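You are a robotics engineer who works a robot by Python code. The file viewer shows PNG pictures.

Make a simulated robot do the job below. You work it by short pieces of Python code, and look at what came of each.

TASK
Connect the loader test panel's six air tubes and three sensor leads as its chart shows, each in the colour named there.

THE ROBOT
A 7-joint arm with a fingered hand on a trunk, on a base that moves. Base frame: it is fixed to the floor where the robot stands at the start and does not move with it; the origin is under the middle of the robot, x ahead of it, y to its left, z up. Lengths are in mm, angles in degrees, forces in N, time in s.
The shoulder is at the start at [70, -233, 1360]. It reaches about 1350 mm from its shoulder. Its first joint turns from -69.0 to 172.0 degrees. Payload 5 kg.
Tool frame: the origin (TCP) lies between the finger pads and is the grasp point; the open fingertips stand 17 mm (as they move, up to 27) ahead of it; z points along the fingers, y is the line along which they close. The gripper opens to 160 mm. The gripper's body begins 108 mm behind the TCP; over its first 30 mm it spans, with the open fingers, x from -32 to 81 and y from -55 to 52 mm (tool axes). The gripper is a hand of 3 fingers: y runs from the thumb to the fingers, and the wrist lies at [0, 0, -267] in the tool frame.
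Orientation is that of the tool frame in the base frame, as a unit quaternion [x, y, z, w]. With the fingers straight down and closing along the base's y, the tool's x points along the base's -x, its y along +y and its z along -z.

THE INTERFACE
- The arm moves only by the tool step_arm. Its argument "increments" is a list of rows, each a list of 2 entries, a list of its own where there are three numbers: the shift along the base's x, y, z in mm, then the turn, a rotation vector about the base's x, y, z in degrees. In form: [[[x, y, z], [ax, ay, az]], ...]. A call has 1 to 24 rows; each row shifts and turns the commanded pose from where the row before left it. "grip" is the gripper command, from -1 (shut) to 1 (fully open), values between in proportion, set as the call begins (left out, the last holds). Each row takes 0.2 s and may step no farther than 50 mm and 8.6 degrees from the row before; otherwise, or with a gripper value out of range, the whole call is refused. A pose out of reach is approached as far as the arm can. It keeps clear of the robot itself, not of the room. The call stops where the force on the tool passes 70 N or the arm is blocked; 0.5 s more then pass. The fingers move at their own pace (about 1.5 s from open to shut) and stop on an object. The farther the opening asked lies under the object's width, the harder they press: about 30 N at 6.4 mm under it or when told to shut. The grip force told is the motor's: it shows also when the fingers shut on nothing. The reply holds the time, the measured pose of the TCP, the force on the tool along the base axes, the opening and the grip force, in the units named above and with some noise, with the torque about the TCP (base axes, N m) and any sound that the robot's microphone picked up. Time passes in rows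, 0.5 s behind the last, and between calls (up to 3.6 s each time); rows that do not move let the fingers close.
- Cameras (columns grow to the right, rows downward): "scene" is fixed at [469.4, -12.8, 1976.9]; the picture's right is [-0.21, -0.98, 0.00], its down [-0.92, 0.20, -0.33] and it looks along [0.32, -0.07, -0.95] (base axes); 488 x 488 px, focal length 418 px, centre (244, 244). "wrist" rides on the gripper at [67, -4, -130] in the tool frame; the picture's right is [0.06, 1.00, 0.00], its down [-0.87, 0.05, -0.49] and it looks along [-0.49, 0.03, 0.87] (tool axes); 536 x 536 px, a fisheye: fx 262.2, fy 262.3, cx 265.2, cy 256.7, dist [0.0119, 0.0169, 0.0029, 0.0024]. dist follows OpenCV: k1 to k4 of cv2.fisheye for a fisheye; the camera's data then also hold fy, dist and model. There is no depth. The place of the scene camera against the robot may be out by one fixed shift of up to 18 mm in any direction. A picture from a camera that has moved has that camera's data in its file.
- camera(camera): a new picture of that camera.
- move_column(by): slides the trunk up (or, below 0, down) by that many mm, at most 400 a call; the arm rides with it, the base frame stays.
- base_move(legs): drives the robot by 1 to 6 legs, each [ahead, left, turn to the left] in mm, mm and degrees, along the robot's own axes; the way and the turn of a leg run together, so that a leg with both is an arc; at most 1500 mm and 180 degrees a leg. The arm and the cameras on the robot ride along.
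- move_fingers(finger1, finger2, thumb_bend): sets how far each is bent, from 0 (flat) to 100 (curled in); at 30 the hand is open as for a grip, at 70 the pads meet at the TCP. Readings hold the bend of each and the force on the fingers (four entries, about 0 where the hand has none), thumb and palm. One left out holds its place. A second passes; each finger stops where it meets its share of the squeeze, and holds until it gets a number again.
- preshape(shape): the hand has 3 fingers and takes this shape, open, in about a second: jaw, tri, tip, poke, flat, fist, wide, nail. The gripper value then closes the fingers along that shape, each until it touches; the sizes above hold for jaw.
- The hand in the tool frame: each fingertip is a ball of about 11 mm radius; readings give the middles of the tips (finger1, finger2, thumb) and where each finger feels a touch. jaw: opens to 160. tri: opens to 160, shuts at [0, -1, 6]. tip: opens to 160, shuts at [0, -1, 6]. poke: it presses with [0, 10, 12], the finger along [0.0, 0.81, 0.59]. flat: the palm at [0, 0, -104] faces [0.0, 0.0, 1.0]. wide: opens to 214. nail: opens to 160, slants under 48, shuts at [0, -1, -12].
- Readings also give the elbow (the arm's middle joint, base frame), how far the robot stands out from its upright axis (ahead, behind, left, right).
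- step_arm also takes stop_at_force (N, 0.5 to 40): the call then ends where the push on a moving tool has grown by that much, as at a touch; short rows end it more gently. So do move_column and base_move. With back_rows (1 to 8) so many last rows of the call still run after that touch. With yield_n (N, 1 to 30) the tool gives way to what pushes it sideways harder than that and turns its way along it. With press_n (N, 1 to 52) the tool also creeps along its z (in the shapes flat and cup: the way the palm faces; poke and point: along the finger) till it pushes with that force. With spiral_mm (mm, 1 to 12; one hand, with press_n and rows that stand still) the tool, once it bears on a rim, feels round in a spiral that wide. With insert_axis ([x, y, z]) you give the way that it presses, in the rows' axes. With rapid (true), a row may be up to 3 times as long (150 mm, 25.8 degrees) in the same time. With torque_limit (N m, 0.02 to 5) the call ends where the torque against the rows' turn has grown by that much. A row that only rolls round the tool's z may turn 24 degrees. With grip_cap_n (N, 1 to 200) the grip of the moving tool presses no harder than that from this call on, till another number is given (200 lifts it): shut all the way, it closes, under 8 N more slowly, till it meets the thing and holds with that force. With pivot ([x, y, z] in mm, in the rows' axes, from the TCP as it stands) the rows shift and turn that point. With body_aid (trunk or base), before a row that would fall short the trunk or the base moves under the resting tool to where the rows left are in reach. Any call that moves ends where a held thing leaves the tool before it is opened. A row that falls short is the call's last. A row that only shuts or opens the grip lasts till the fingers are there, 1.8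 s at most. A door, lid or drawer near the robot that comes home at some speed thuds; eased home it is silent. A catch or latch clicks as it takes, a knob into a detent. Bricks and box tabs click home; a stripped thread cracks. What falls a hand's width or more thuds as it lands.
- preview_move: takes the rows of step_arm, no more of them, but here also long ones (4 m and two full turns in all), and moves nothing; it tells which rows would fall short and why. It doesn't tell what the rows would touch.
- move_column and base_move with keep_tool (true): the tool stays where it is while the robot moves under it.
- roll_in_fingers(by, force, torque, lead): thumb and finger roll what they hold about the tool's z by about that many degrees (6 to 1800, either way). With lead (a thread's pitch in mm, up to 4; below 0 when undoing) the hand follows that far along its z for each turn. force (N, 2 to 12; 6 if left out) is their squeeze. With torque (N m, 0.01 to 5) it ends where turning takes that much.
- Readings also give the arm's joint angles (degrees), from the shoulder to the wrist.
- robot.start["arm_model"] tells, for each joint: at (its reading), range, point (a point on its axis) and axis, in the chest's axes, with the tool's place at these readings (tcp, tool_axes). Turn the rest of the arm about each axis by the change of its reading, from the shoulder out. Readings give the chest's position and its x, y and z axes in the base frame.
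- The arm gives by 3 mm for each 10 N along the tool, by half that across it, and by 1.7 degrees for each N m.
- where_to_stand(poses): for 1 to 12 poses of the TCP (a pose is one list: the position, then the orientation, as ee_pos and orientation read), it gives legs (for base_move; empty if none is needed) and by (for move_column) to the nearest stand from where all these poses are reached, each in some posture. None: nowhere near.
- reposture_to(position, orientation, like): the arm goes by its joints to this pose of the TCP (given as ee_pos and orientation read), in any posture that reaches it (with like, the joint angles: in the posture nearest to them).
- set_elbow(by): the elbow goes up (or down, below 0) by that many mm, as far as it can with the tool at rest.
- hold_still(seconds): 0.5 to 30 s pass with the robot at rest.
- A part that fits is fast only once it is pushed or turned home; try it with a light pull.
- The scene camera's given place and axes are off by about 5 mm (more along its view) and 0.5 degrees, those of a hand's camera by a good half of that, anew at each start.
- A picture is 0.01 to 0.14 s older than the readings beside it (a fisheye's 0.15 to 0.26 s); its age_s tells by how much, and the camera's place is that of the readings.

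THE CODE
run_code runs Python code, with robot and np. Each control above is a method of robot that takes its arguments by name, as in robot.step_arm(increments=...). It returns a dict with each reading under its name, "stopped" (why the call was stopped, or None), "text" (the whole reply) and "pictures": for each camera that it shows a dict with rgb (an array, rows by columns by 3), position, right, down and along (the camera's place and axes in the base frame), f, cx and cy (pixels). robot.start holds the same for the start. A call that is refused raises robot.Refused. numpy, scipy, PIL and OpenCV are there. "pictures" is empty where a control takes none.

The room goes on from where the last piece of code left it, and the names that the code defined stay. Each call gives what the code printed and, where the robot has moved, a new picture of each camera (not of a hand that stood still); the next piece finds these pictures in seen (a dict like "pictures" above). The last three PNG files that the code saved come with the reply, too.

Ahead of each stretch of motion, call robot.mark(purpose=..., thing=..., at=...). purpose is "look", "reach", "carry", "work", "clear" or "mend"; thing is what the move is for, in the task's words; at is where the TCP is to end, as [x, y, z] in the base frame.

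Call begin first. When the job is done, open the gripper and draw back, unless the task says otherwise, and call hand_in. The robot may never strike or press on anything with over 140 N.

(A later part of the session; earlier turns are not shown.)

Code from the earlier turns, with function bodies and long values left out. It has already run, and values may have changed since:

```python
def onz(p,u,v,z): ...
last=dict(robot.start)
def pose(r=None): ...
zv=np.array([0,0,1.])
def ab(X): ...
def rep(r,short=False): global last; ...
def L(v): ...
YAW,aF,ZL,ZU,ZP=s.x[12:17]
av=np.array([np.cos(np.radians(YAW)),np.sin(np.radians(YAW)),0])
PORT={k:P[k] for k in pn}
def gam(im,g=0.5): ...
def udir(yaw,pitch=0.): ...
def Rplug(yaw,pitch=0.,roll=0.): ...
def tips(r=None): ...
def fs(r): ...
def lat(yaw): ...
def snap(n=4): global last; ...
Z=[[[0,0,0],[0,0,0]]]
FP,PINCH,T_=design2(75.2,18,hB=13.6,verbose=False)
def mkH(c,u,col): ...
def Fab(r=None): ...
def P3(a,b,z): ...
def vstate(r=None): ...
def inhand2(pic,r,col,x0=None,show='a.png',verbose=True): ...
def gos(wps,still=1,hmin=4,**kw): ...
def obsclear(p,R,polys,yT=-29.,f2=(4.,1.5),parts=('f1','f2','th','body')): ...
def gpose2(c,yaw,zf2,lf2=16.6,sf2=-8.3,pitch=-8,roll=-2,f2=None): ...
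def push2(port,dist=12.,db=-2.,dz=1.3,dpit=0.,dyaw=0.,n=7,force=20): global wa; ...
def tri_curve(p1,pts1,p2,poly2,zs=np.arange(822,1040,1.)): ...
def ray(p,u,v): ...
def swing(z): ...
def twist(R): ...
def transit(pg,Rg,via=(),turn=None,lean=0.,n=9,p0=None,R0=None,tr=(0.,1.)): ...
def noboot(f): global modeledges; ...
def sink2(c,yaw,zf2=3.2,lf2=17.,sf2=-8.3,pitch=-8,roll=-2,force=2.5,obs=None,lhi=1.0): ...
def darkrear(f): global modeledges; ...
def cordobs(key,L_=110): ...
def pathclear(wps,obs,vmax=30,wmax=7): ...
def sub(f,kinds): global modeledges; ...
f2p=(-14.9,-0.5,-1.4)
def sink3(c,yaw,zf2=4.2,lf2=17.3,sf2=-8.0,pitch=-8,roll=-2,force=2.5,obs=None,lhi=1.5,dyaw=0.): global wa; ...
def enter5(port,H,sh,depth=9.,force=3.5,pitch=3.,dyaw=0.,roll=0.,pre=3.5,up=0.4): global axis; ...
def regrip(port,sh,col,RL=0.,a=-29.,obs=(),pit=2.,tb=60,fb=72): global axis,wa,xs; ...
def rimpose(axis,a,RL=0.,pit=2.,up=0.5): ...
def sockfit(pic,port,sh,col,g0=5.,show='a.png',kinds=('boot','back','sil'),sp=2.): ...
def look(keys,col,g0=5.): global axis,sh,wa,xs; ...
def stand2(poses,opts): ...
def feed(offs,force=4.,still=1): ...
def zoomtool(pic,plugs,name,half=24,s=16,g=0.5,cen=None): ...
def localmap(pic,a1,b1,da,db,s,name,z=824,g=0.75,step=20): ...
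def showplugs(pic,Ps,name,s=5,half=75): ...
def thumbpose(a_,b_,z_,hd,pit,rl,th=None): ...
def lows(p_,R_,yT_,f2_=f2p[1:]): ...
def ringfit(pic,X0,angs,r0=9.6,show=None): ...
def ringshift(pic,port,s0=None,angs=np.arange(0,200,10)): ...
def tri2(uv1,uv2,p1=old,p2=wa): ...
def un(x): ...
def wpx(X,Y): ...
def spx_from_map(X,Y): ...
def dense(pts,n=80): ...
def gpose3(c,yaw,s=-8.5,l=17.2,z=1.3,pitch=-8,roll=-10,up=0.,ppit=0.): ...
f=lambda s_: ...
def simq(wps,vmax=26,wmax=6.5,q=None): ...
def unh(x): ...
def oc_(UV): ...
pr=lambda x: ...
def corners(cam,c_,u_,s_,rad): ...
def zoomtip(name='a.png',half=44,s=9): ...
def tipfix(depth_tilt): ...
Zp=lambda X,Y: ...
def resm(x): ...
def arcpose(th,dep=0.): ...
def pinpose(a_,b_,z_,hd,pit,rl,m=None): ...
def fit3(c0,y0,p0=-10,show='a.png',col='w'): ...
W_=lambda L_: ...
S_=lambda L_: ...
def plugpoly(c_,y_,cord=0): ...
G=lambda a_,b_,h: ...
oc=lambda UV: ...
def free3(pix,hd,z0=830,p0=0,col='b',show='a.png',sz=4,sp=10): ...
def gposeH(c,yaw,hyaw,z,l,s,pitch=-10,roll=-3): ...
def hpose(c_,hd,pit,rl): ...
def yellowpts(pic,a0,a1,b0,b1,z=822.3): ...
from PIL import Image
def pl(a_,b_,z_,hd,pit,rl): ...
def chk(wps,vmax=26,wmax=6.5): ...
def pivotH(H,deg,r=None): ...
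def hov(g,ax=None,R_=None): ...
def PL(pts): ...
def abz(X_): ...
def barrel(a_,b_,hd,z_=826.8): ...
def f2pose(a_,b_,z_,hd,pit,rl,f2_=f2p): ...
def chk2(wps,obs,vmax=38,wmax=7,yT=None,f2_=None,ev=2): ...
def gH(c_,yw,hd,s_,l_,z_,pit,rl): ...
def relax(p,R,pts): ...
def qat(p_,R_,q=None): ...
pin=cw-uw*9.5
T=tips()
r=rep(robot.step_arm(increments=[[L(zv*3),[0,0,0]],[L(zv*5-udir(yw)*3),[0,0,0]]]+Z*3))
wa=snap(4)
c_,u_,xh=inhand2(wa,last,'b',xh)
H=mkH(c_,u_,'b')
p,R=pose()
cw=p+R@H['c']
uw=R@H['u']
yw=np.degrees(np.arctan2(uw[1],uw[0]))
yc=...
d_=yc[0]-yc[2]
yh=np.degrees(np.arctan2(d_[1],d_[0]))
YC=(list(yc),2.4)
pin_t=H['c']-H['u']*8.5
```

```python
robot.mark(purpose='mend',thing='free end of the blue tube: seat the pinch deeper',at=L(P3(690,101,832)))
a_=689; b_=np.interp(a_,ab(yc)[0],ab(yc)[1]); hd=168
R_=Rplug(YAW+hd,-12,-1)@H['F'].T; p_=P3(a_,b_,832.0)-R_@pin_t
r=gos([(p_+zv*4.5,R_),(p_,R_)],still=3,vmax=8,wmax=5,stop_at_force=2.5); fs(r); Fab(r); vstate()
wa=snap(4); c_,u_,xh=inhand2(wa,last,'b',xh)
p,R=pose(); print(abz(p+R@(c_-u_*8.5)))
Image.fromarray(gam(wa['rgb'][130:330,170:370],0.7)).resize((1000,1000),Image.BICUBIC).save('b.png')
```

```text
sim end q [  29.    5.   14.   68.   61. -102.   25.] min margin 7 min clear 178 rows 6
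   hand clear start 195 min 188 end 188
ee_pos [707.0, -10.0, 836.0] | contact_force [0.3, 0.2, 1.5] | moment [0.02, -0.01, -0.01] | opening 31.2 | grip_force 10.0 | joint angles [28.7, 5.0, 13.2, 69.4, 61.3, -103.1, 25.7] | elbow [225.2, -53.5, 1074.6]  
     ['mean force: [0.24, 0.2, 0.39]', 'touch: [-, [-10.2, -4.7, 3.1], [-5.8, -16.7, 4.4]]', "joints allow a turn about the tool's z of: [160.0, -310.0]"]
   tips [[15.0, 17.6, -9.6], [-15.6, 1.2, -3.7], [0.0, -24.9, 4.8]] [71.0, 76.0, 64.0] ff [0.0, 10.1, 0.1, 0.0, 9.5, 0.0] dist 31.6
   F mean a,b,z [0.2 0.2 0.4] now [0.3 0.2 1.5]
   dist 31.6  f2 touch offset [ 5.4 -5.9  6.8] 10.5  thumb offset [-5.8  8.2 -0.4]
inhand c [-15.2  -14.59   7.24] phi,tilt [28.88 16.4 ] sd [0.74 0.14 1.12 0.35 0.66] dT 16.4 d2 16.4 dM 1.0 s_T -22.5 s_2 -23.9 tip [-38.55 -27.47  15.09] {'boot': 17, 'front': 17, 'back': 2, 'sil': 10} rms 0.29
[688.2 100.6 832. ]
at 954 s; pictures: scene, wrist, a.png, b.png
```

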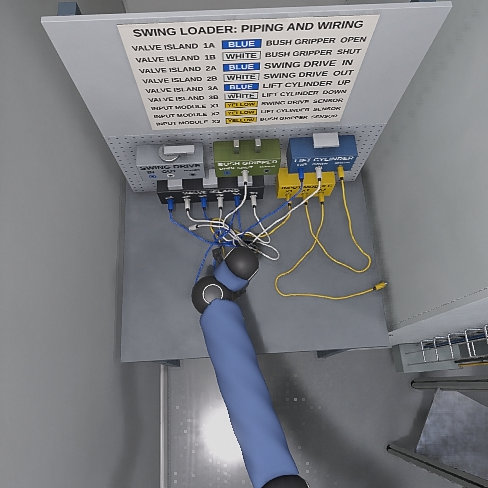

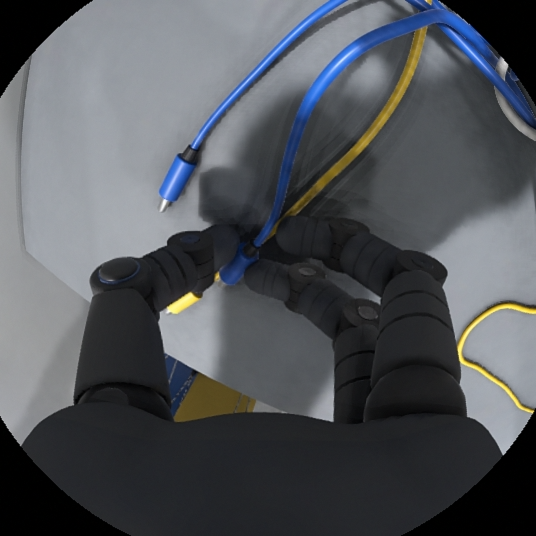

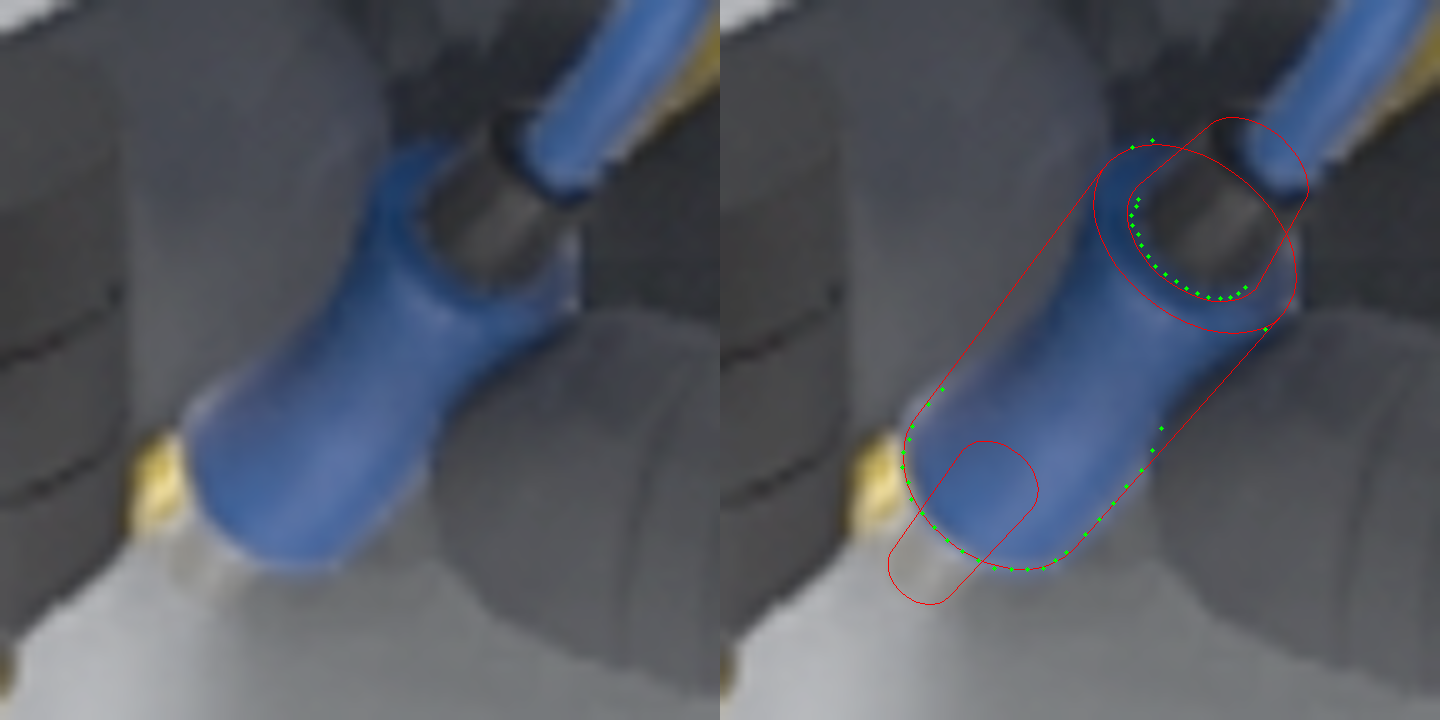

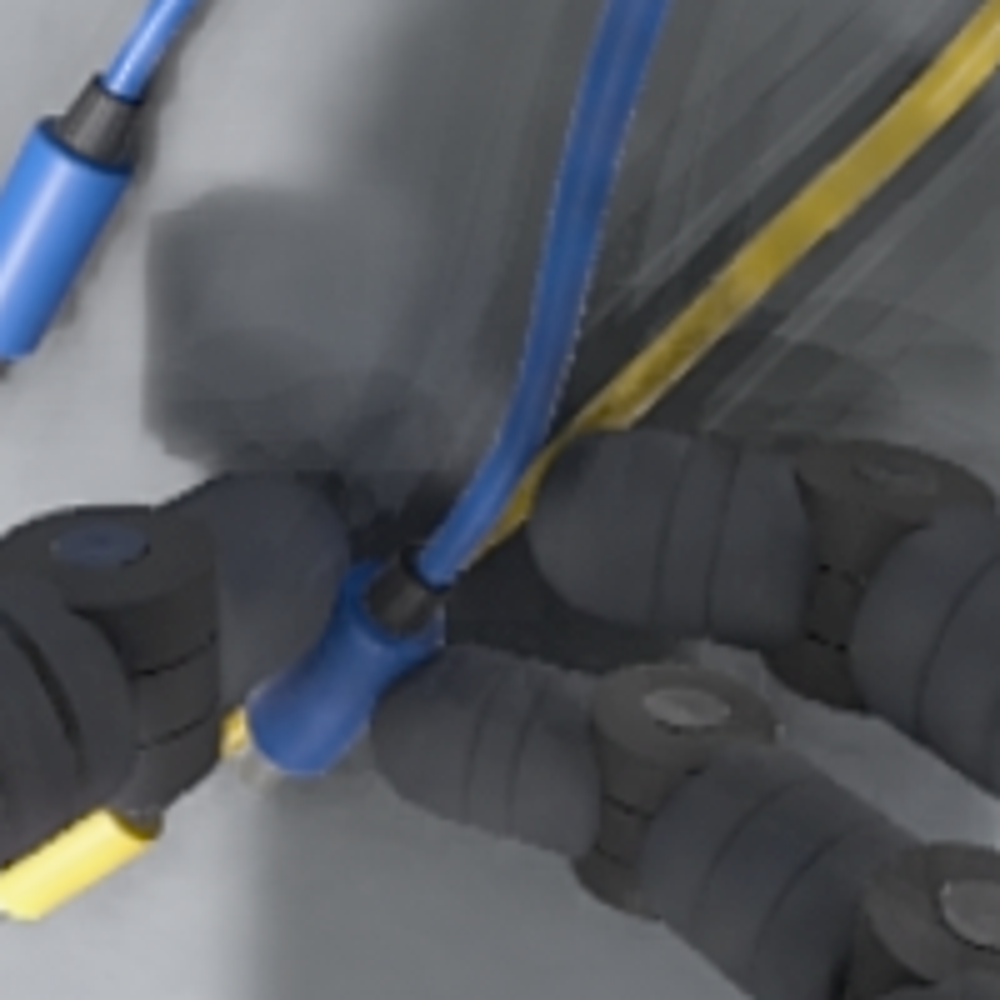

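```python
p,R=pose(); cw=p+R@c_; uw=R@u_; yw=np.degrees(np.arctan2(uw[1],uw[0]))
r=rep(robot.move_fingers(thumb_bend=60.3,finger2=75.0)); fs(r); Fab(r)
r=rep(robot.hold_still(seconds=0.5)); fs(r)
wa=snap(4); c1,y1,p1=fit3(cw,yw,-14,'a.png','b'); print(lows(*pose(),last['fingertips'][2][1],last['fingertips'][1][1:]))
Image.fromarray(gam(wa['rgb'][130:330,170:370],0.7)).resize((1000,1000),Image.BICUBIC).save('b.png')
```

```text
ee_pos [707.0, -9.9, 836.0] | contact_force [-0.7, -1.0, 1.0] | moment [-0.03, 0.03, -0.02] | opening 38.1 | grip_force 0.1 | joint angles [28.7, 5.0, 13.2, 69.4, 61.3, -103.0, 25.7] | elbow [225.2, -53.5, 1074.6]  
     ['mean force: [0.11, -0.02, 0.01]']
   tips [[15.0, 17.6, -9.6], [-14.9, -0.3, -1.0], [-0.2, -32.2, 5.0]] [71.0, 75.0, 60.0] ff [0.0, 0.0, 0.0, 0.1, 0.1, 0.0] dist 35.6
   F mean a,b,z [ 0.1 -0.   0. ] now [-0.5 -1.1  1. ]
ee_pos [707.0, -10.0, 835.9] | contact_force [0.0, 0.1, -0.6] | moment [0.0, 0.0, 0.02] | opening 38.4 | grip_force 0.1 | joint angles [28.7, 5.0, 13.2, 69.4, 61.3, -103.0, 25.7] | elbow [225.2, -53.5, 1074.6]  
     ['mean force: [0.07, 0.46, 0.31]']
   tips [[15.0, 17.6, -9.6], [-14.9, -0.3, -1.0], [-0.2, -32.2, 5.0]] [71.0, 75.0, 60.0] ff [0.0, 0.0, 0.0, 0.1, 0.0, 0.0] dist 35.6
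   fit a,b 677.5 99.7 heading 166.6 pitch -13.5 {'boot': 6, 'front': 7, 'back': 0, 'sil': 15} rms 0.73 f2 [-11.4  10.    1.7] th [ -6.3 -25.1   5.3] yaw off 2.4
{'f1': 11.3, 'f2': 4.4, 'th': 5.8}
at 955 s; pictures: scene, wrist, a.png, b.png
```

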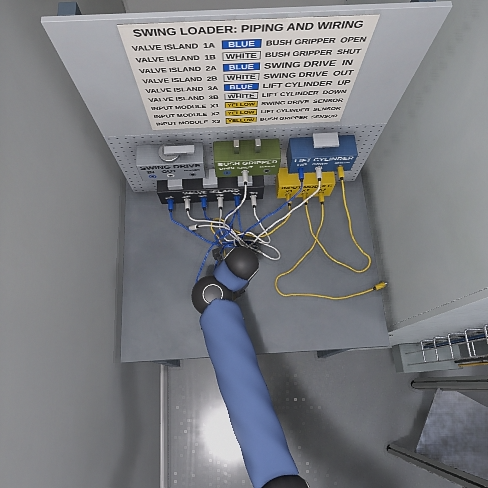

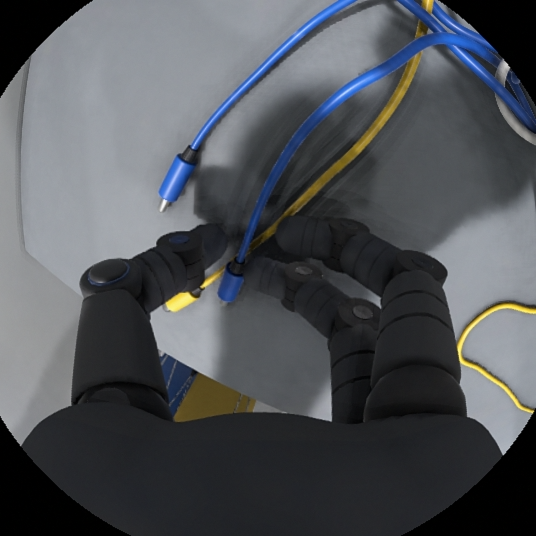

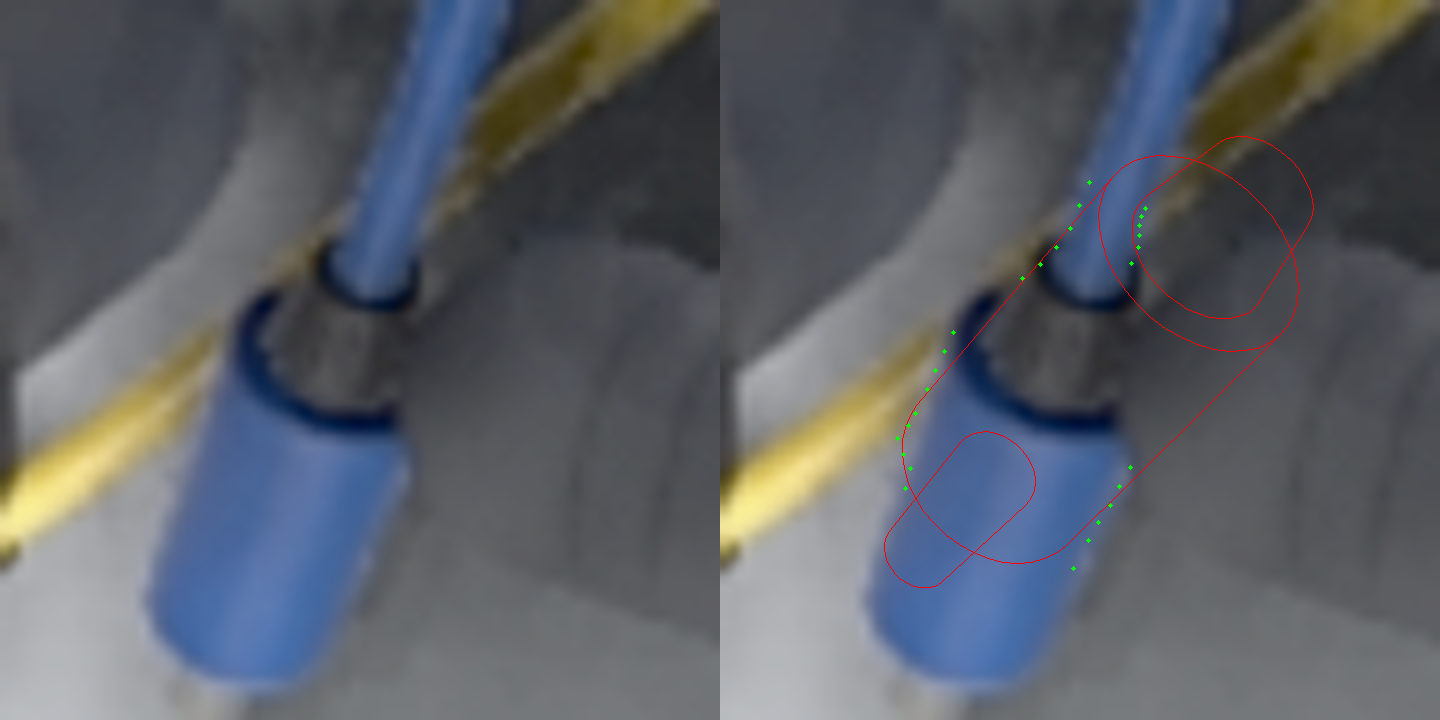

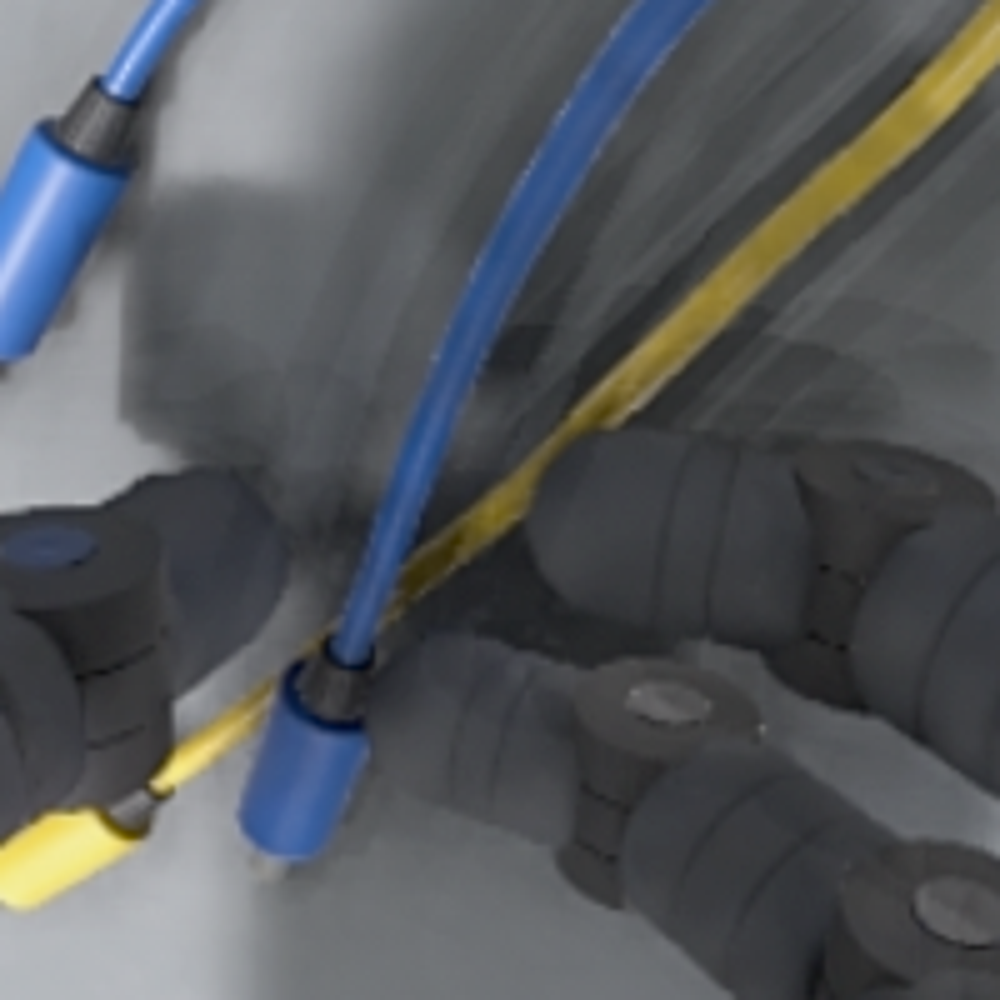

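```python
X0=onz(wa,231,283,831)
c1,y1,p1=fit3(X0,YAW+190,-15,'a.png','b')
c1b,y1b,p1b=free3((231,283),y1-YAW,z0=831,p0=-15,col='b',show='b.png',sz=4,sp=10)
yc=np.array([onz(wa,(u+.5)/5-.5+170,(v+.5)/5-.5+130,822.4) for u,v in [(165,778),(265,700),(430,565),(610,405),(800,225)]]); print([np.round(ab(q_),1) for q_ in yc]); YC=(list(yc),2.4)
for q_ in yc: print('s,l',np.round([(q_-c1)@udir(y1),(q_-c1)@lat(y1)],1))
```

```text
fit a,b 666.4 101.3 heading 180.4 pitch -17.9 {'boot': 13, 'front': 17, 'back': 0, 'sil': 25} rms 0.51 f2 [-19.2  13.9  -2.7] th [-22.6 -21.5  -1.4] yaw off -11.4
   fit a,b,z 661.4 101.8 825.5 heading 180.9 pitch -15.7 {'boot': 14, 'front': 17, 'back': 1, 'sil': 25} rms 0.42 sd [1.3 0.3 1.6 0.5 0.8] f2 [-25.6  14.6   2.5] th [-29.2 -20.8   3.9] yaw off -11.9
[array([644.5, 119.9]), array([665.4, 110.8]), array([695.2,  98.6]), array([724.3,  88.1]), array([752.9,  79. ])]
s,l [ 21.8 -18.8]
s,l [ 1.  -9.5]
s,l [-28.8   2.9]
s,l [-57.8  13.6]
s,l [-86.3  22.8]
at 955 s; pictures: a.png, b.png
```

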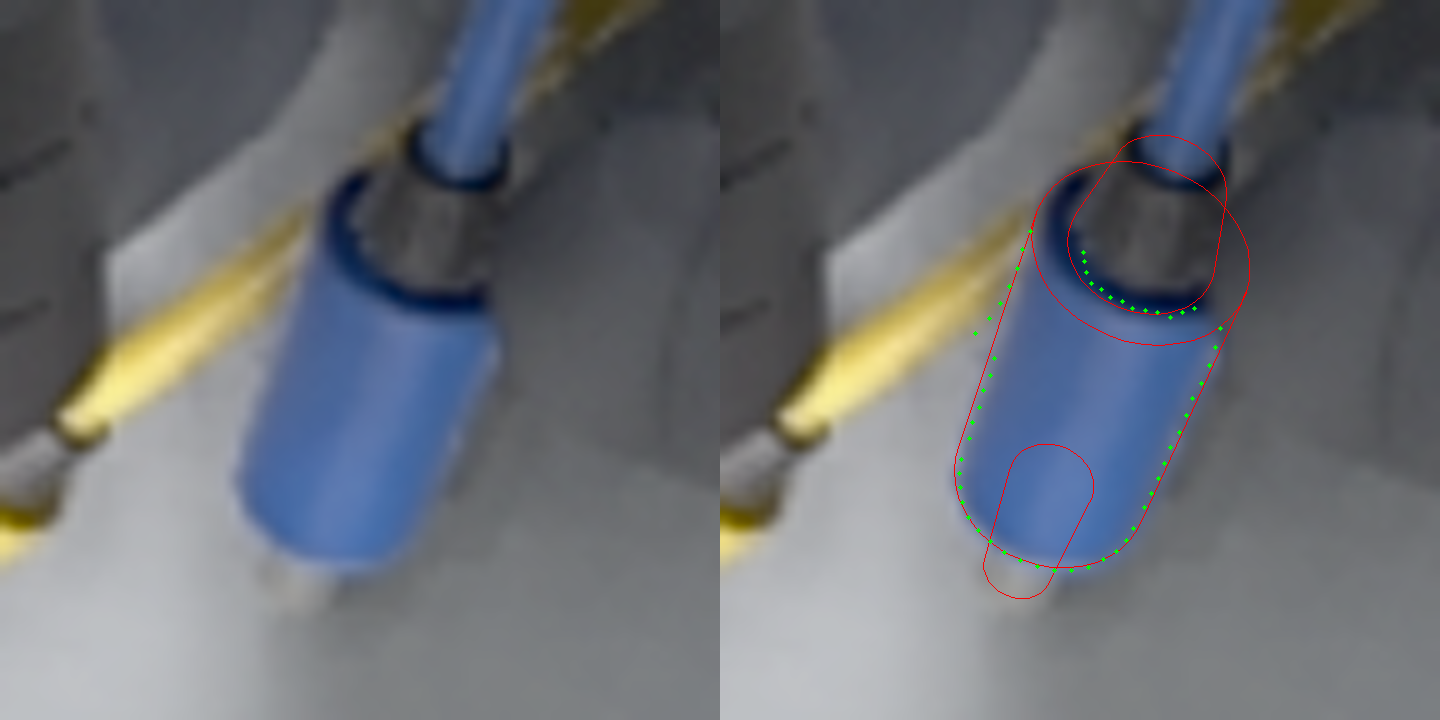

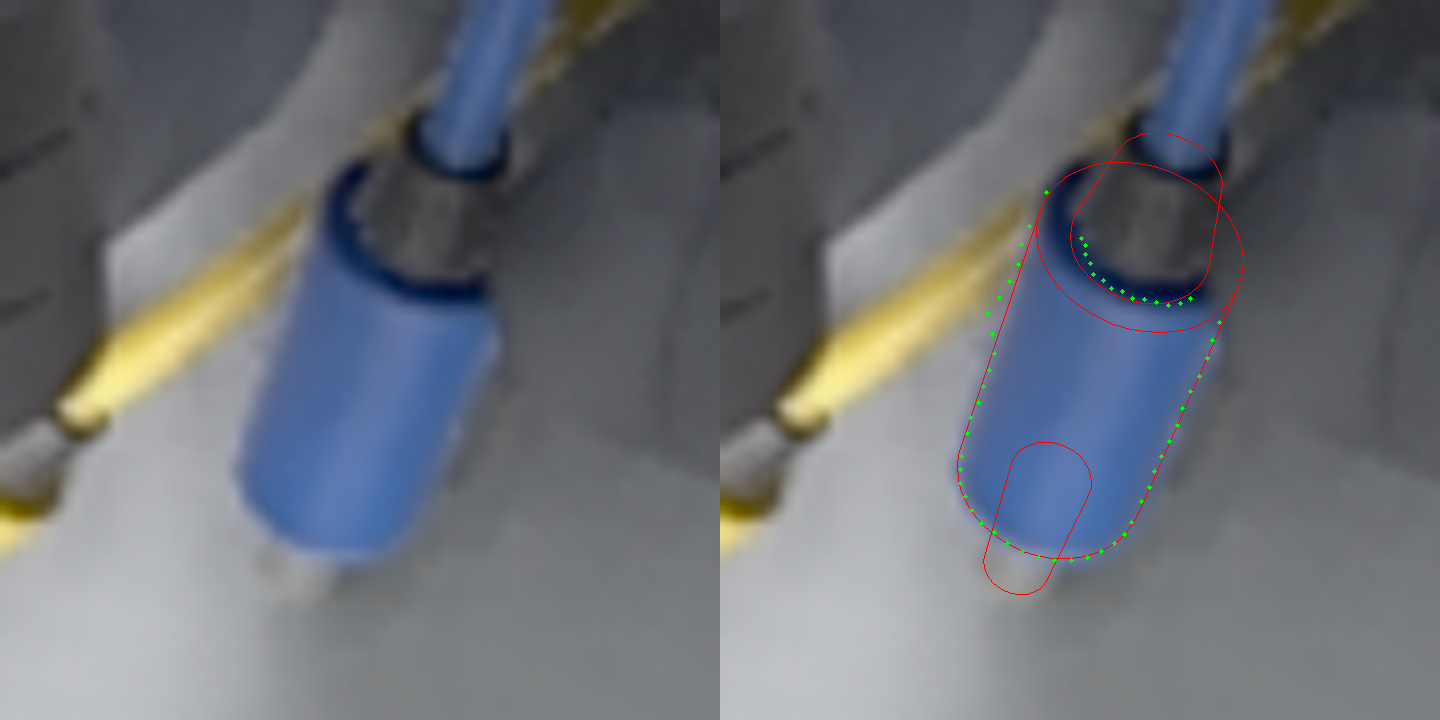

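```python
r=rep(robot.move_fingers(thumb_bend=59.2,finger2=75.2)); fs(r)
kw=dict(pitch=-13.5,roll=-1.5,f2=f2p)
wps=[gpose2(c1,y1-4,7.0,18.2,sf2=-17,**kw),gpose2(c1,y1+1,5.0,17.8,sf2=-9.5,**kw),gpose2(c1,y1+2,4.0,17.0,sf2=-7.6,**kw)]
# gpose2 measures s,l along the hand's heading: correct to the plug's own axes
def gp4(c,yaw,hy,s,l,z,pit,rl):
    R_=Rplug(hy+1,pit,rl)@FP.T; return np.r_[c[:2],0]+udir(yaw)*s+lat(yaw)*l+zv*z-R_@np.array(f2p),R_
wps=[gp4(c1,y1,y1-4,-16,18.0,833.5,-13,-1.5),gp4(c1,y1,y1+1,-9.5,17.8,832,-13.5,-1.5),gp4(c1,y1,y1+2,-7.4,16.8,831.0,-13.5,-1.5)]
for w in wps: print(lows(*w,-34.5),lows(*w,-26),(Rplug(y1,p1).T@(w[0]+w[1]@np.array([0,-34.5,4.5])-c1)).round(1))
r=gos(wps,still=3,vmax=7,wmax=5,stop_at_force=2.5); fs(r); Fab(r)
wa=snap(4); c1,y1,p1=fit3(c1,y1,-17,'a.png','b'); print(lows(*pose(),last['fingertips'][2][1],last['fingertips'][1][1:]))
Image.fromarray(gam(wa['rgb'][130:330,170:370],0.7)).resize((1000,1000),Image.BICUBIC).save('b.png')
```

```text
ee_pos [707.0, -10.0, 835.9] | contact_force [-0.5, -0.6, 0.4] | moment [0.01, 0.02, 0.03] | opening 39.6 | grip_force 0.0 | joint angles [28.7, 5.0, 13.2, 69.4, 61.3, -103.0, 25.7] | elbow [225.2, -53.5, 1074.6]  
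     ['mean force: [0.0, -0.17, -0.02]']
   tips [[15.0, 17.6, -9.6], [-14.9, -0.3, -1.0], [-0.5, -34.3, 5.1]] [71.0, 75.0, 59.0] ff [0.0, 0.1, 0.0, 0.0, 0.1, 0.0] dist 37.4
{'f1': 9.0, 'f2': 3.2, 'th': 5.3} {'f1': 9.0, 'f2': 3.2, 'th': 3.2} [-14.4 -19.3   1. ]
{'f1': 7.8, 'f2': 1.6, 'th': 3.7} {'f1': 7.8, 'f2': 1.6, 'th': 1.6} [ -4.6 -19.2   2.5]
{'f1': 6.8, 'f2': 0.6, 'th': 2.7} {'f1': 6.8, 'f2': 0.6, 'th': 0.6} [ -1.7 -20.1   2.4]
sim end q [  28.    5.   14.   68.   55. -105.   18.] min margin 10 min clear 173 rows 6
   hand clear start 188 min 188 end 202
ee_pos [691.8, -9.6, 829.4] | contact_force [-0.5, 0.7, 1.0] | moment [0.01, 0.01, 0.02] | opening 39.3 | grip_force 0.1 | joint angles [27.9, 5.6, 12.9, 69.3, 54.7, -106.0, 18.9] | elbow [218.9, -60.5, 1069.0]  
     ['mean force: [-0.03, -0.2, 0.1]', "joints allow a turn about the tool's z of: [170.0, -290.0]"]
   tips [[15.0, 17.6, -9.6], [-14.9, -0.3, -1.0], [-0.5, -34.3, 5.1]] [71.0, 75.0, 59.0] ff [0.0, 0.1, 0.0, 0.0, 0.0, 0.0] dist 37.4
   F mean a,b,z [-0.  -0.2  0.1] now [-0.6  0.6  1. ]
   fit a,b 665.1 100.5 heading 181.3 pitch -15.7 {'boot': 17, 'front': 17, 'back': 2, 'sil': 26} rms 0.39 f2 [-7.2 18.1 -4. ] th [ -1.9 -18.7   0.6] yaw off 1.1
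{'f1': 5.2, 'f2': -1.3, 'th': 1.0}
at 958 s; pictures: scene, wrist, a.png, b.png
```

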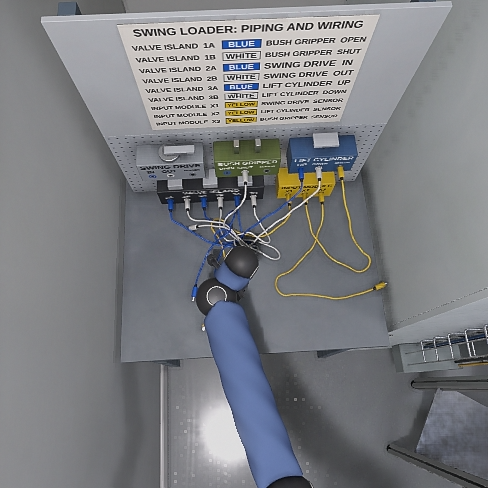

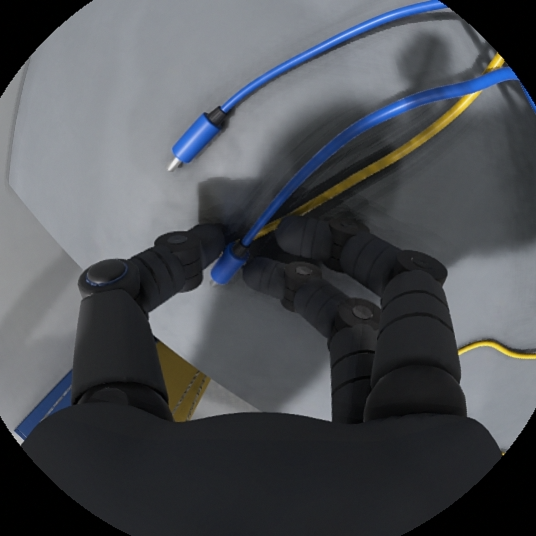

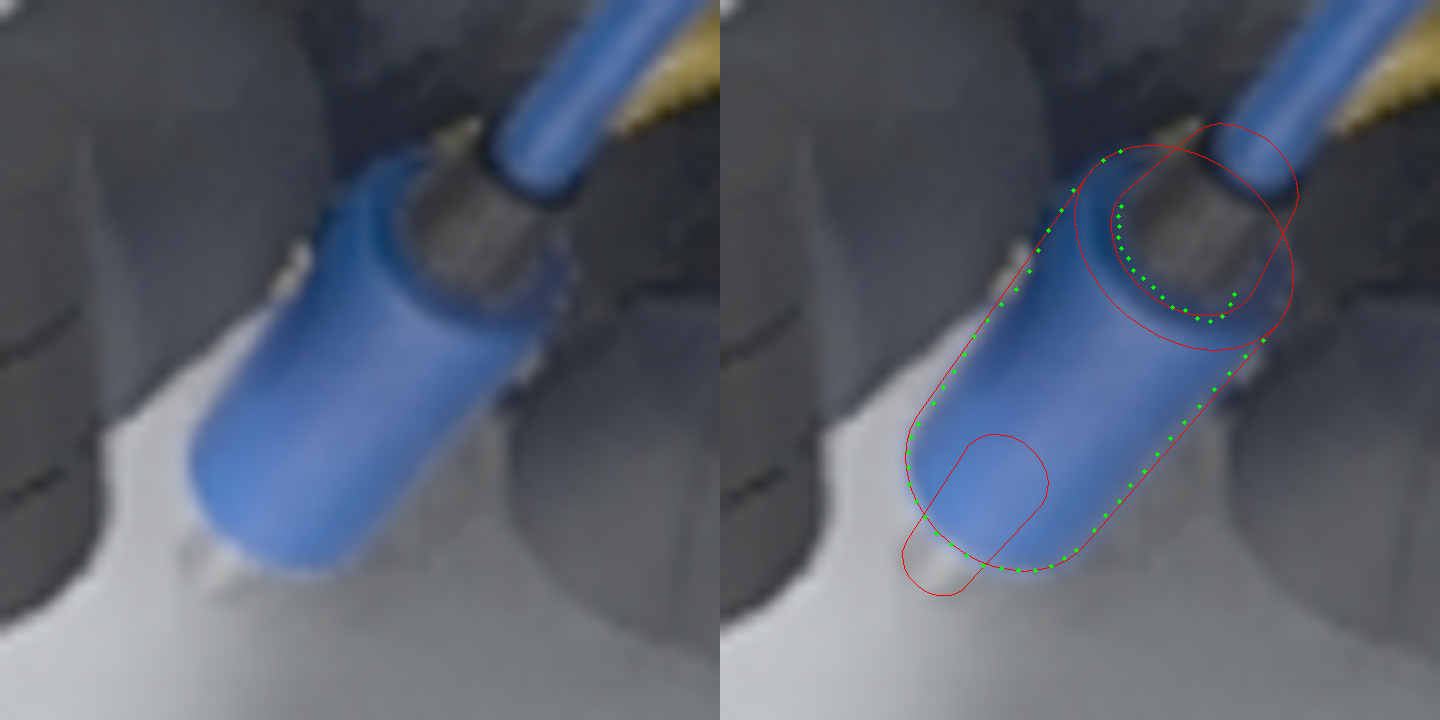

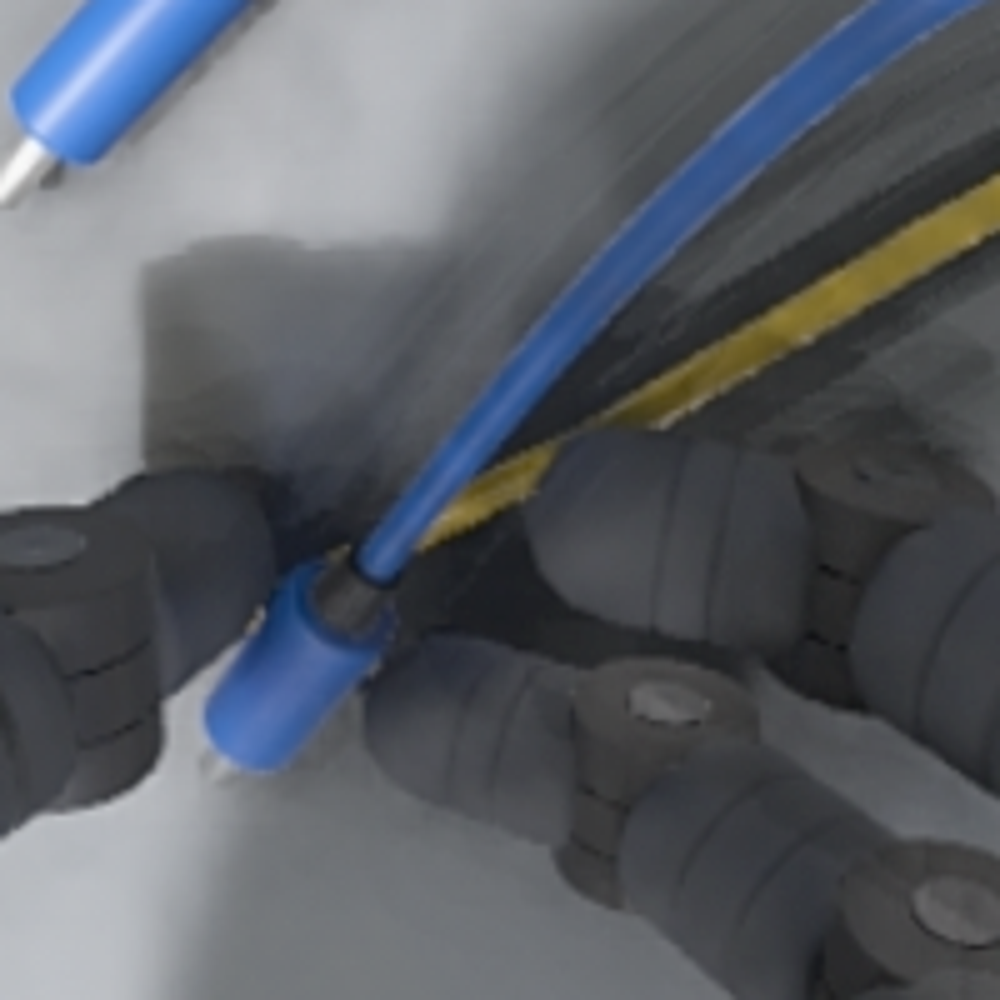

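```python
r=rep(robot.step_arm(increments=[[L(-lat(y1)*2.1),[0,0,0]]]*2+Z,stop_at_force=2.5)); Fab(r)
r=rep(robot.move_fingers(thumb_bend=63,finger2=76)); fs(r); Fab(r); vstate()
wa=snap(3); c_,u_,xh=inhand2(wa,last,'b',xh)
Image.fromarray(gam(wa['rgb'][130:330,170:370],0.7)).resize((1000,1000),Image.BICUBIC).save('b.png')
```

```text
ee_pos [692.0, -4.7, 829.8] | contact_force [0.2, 0.5, 0.8] | moment [0.0, 0.01, 0.02] | opening 39.3 | grip_force 0.0 | joint angles [27.9, 5.4, 12.6, 69.4, 54.8, -106.0, 19.2] | elbow [217.4, -61.7, 1065.6]  
     ["joints allow a turn about the tool's z of: [170.0, -290.0]"]
   F mean a,b,z [0.1 0.5 0.8] now [0.1 0.5 0.8]
ee_pos [690.9, -4.6, 831.3] | contact_force [-0.4, 0.5, 4.6] | moment [0.12, 0.09, 0.03] | opening 32.1 | grip_force 14.4 | joint angles [28.0, 5.2, 13.1, 69.4, 54.7, -106.0, 18.9] | elbow [217.8, -60.3, 1068.1]  
     ['mean force: [-0.71, 0.78, 3.05]', 'touch: [-, [-11.2, -6.4, 0.2], [-5.8, -21.8, 6.9]]']
   tips [[15.0, 17.6, -9.6], [-15.5, -0.7, -1.8], [0.5, -26.2, 5.0]] [71.0, 75.0, 64.0] ff [0.0, 12.0, 0.0, 0.1, 16.3, 0.0] dist 30.9
   F mean a,b,z [-0.8  0.7  3. ] now [-0.5  0.4  4.6]
   dist 30.9  f2 touch offset [ 4.3 -5.7  2. ] 7.4  thumb offset [-6.3  4.4  1.9]
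inhand c [-15.41 -15.93   6.61] phi,tilt [30.81 20.32] sd [1.95 0.34 2.92 0.43 1.34] dT 17.0 d2 14.1 dM 2.0 s_T -22.2 s_2 -24.0 tip [-37.8  -29.29  16.26] {'boot': 16, 'front': 17, 'back': 2, 'sil': 10} rms 0.45
at 961 s; pictures: scene, wrist, a.png, b.png
```

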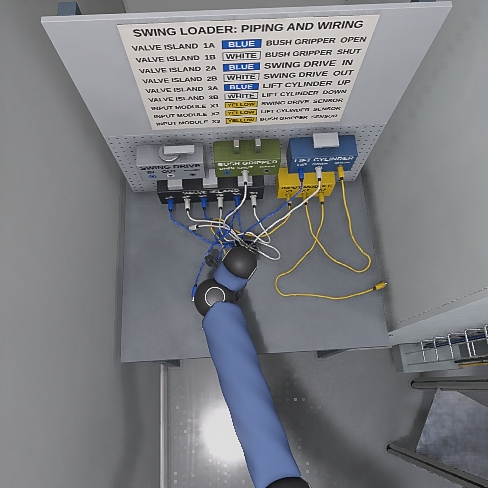

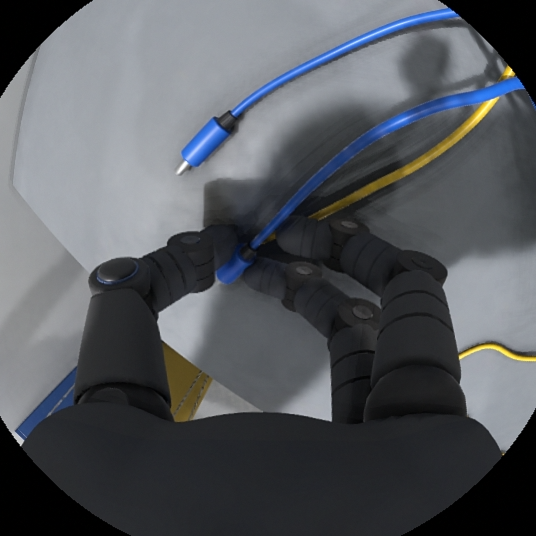

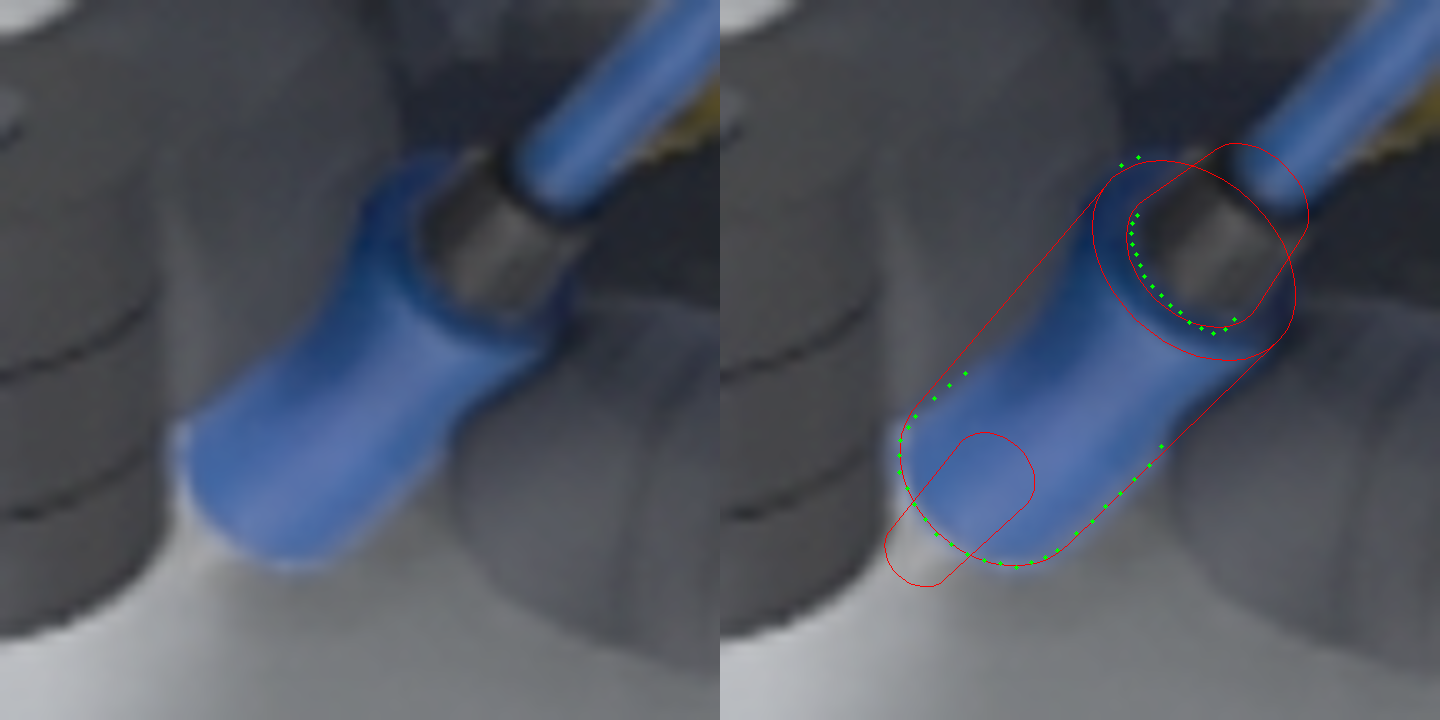

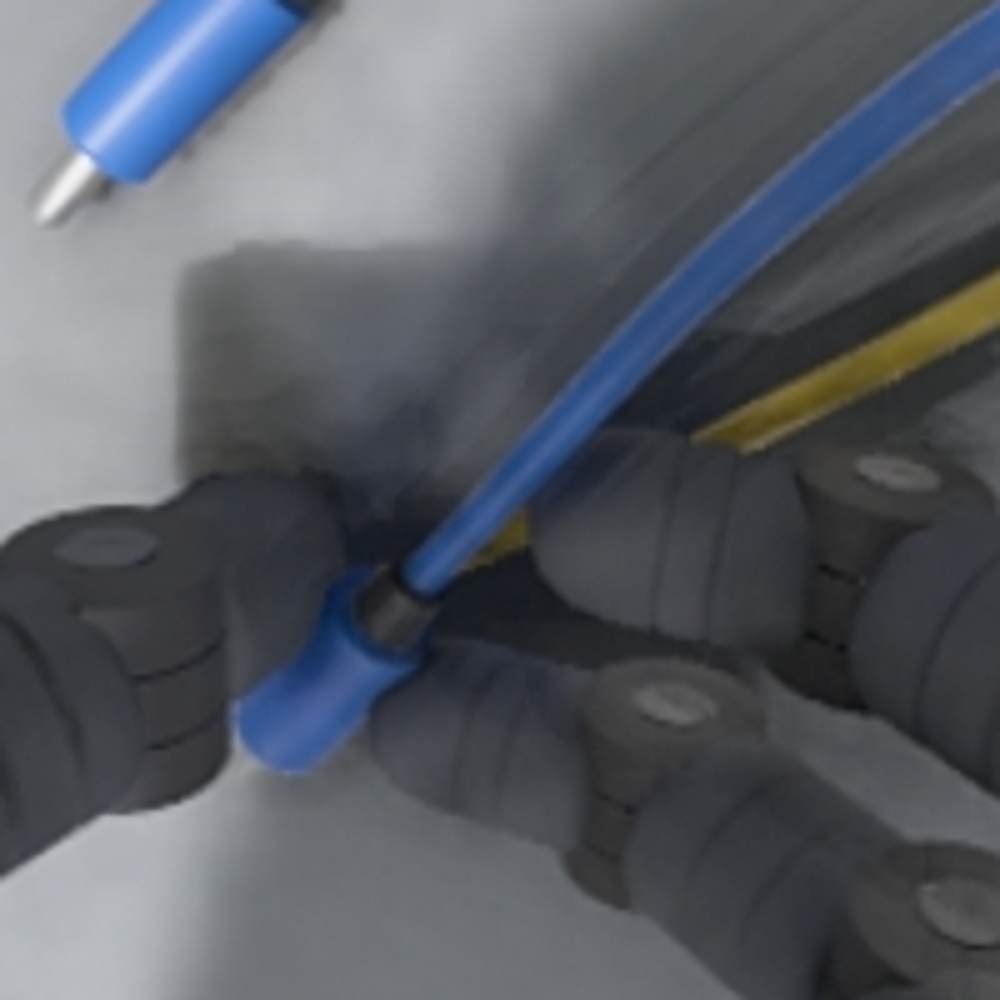

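```python
r=rep(robot.move_fingers(thumb_bend=65.5,finger2=78)); fs(r); Fab(r); vstate()
robot.mark(purpose='carry',thing='free end of the blue tube from 1A',at=L(PORT['Gopen']-av*30))
r=rep(robot.step_arm(increments=[[L(zv*3),[0,0,0]],[L(zv*6),[0,0,0]]]+Z*3)); fs(r); Fab(r); vstate()
wa=snap(4); c_,u_,xh=inhand2(wa,last,'b',xh)
Image.fromarray(gam(wa['rgb'][130:330,170:370],0.7)).resize((1000,1000),Image.BICUBIC).save('b.png')
```

```text
ee_pos [692.3, -5.5, 830.8] | contact_force [0.0, -0.9, 4.2] | moment [0.12, 0.09, 0.04] | opening 33.5 | grip_force 18.2 | joint angles [28.1, 5.2, 13.2, 69.3, 54.6, -106.0, 18.8] | elbow [219.2, -58.8, 1066.7]  
     ['mean force: [-0.44, -0.66, 7.77]', 'touch: [-, [-11.8, -10.0, -2.3], [-5.1, -22.7, 5.0]]']
   tips [[14.7, 16.0, -8.6], [-14.7, -4.6, -7.0], [0.1, -26.6, 5.6]] [72.0, 78.0, 63.0] ff [0.1, 16.8, 0.1, 0.0, 19.6, 0.0] dist 29.4
   F mean a,b,z [-0.3 -0.7  7.8] now [ 0.1 -0.9  4.2]
   dist 29.4  f2 touch offset [ 2.9 -5.4  4.7] 7.7  thumb offset [-5.2  3.9 -0.6]
ee_pos [693.4, -6.5, 839.0] | contact_force [0.2, 0.4, 0.7] | moment [0.02, 0.01, -0.02] | opening 33.1 | grip_force 19.4 | joint angles [27.7, 5.8, 11.9, 70.6, 54.8, -107.1, 19.7] | elbow [220.5, -64.8, 1068.6]  
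     ['mean force: [-0.24, 0.11, -0.07]', 'touch: [-, [-10.9, -10.4, -6.2], [-4.8, -22.4, -1.2]]', "joints allow a turn about the tool's z of: [170.0, -290.0]"]
   tips [[14.7, 16.0, -8.6], [-15.1, -4.9, -7.8], [-0.3, -26.8, 4.1]] [72.0, 79.0, 41.0] ff [0.0, 20.3, 0.0, 0.0, 19.9, 0.0] dist 29.0
   F mean a,b,z [-0.3  0.1 -0.1] now [0.1 0.4 0.7]
   dist 29.0  f2 touch offset [ 4.2 -5.5  1.6] 7.1  thumb offset [-4.5  4.4 -5.3]
inhand c [-16.4  -20.57   2.39] phi,tilt [26.49 22.4 ] sd [1.34 0.3  1.91 0.71 0.81] dT 14.1 d2 14.9 dM 2.0 s_T -23.9 s_2 -25.2 tip [-39.4  -32.03  12.99] {'boot': 9, 'front': 17, 'back': 0, 'sil': 8} rms 0.35
at 963 s; pictures: scene, wrist, a.png, b.png
```

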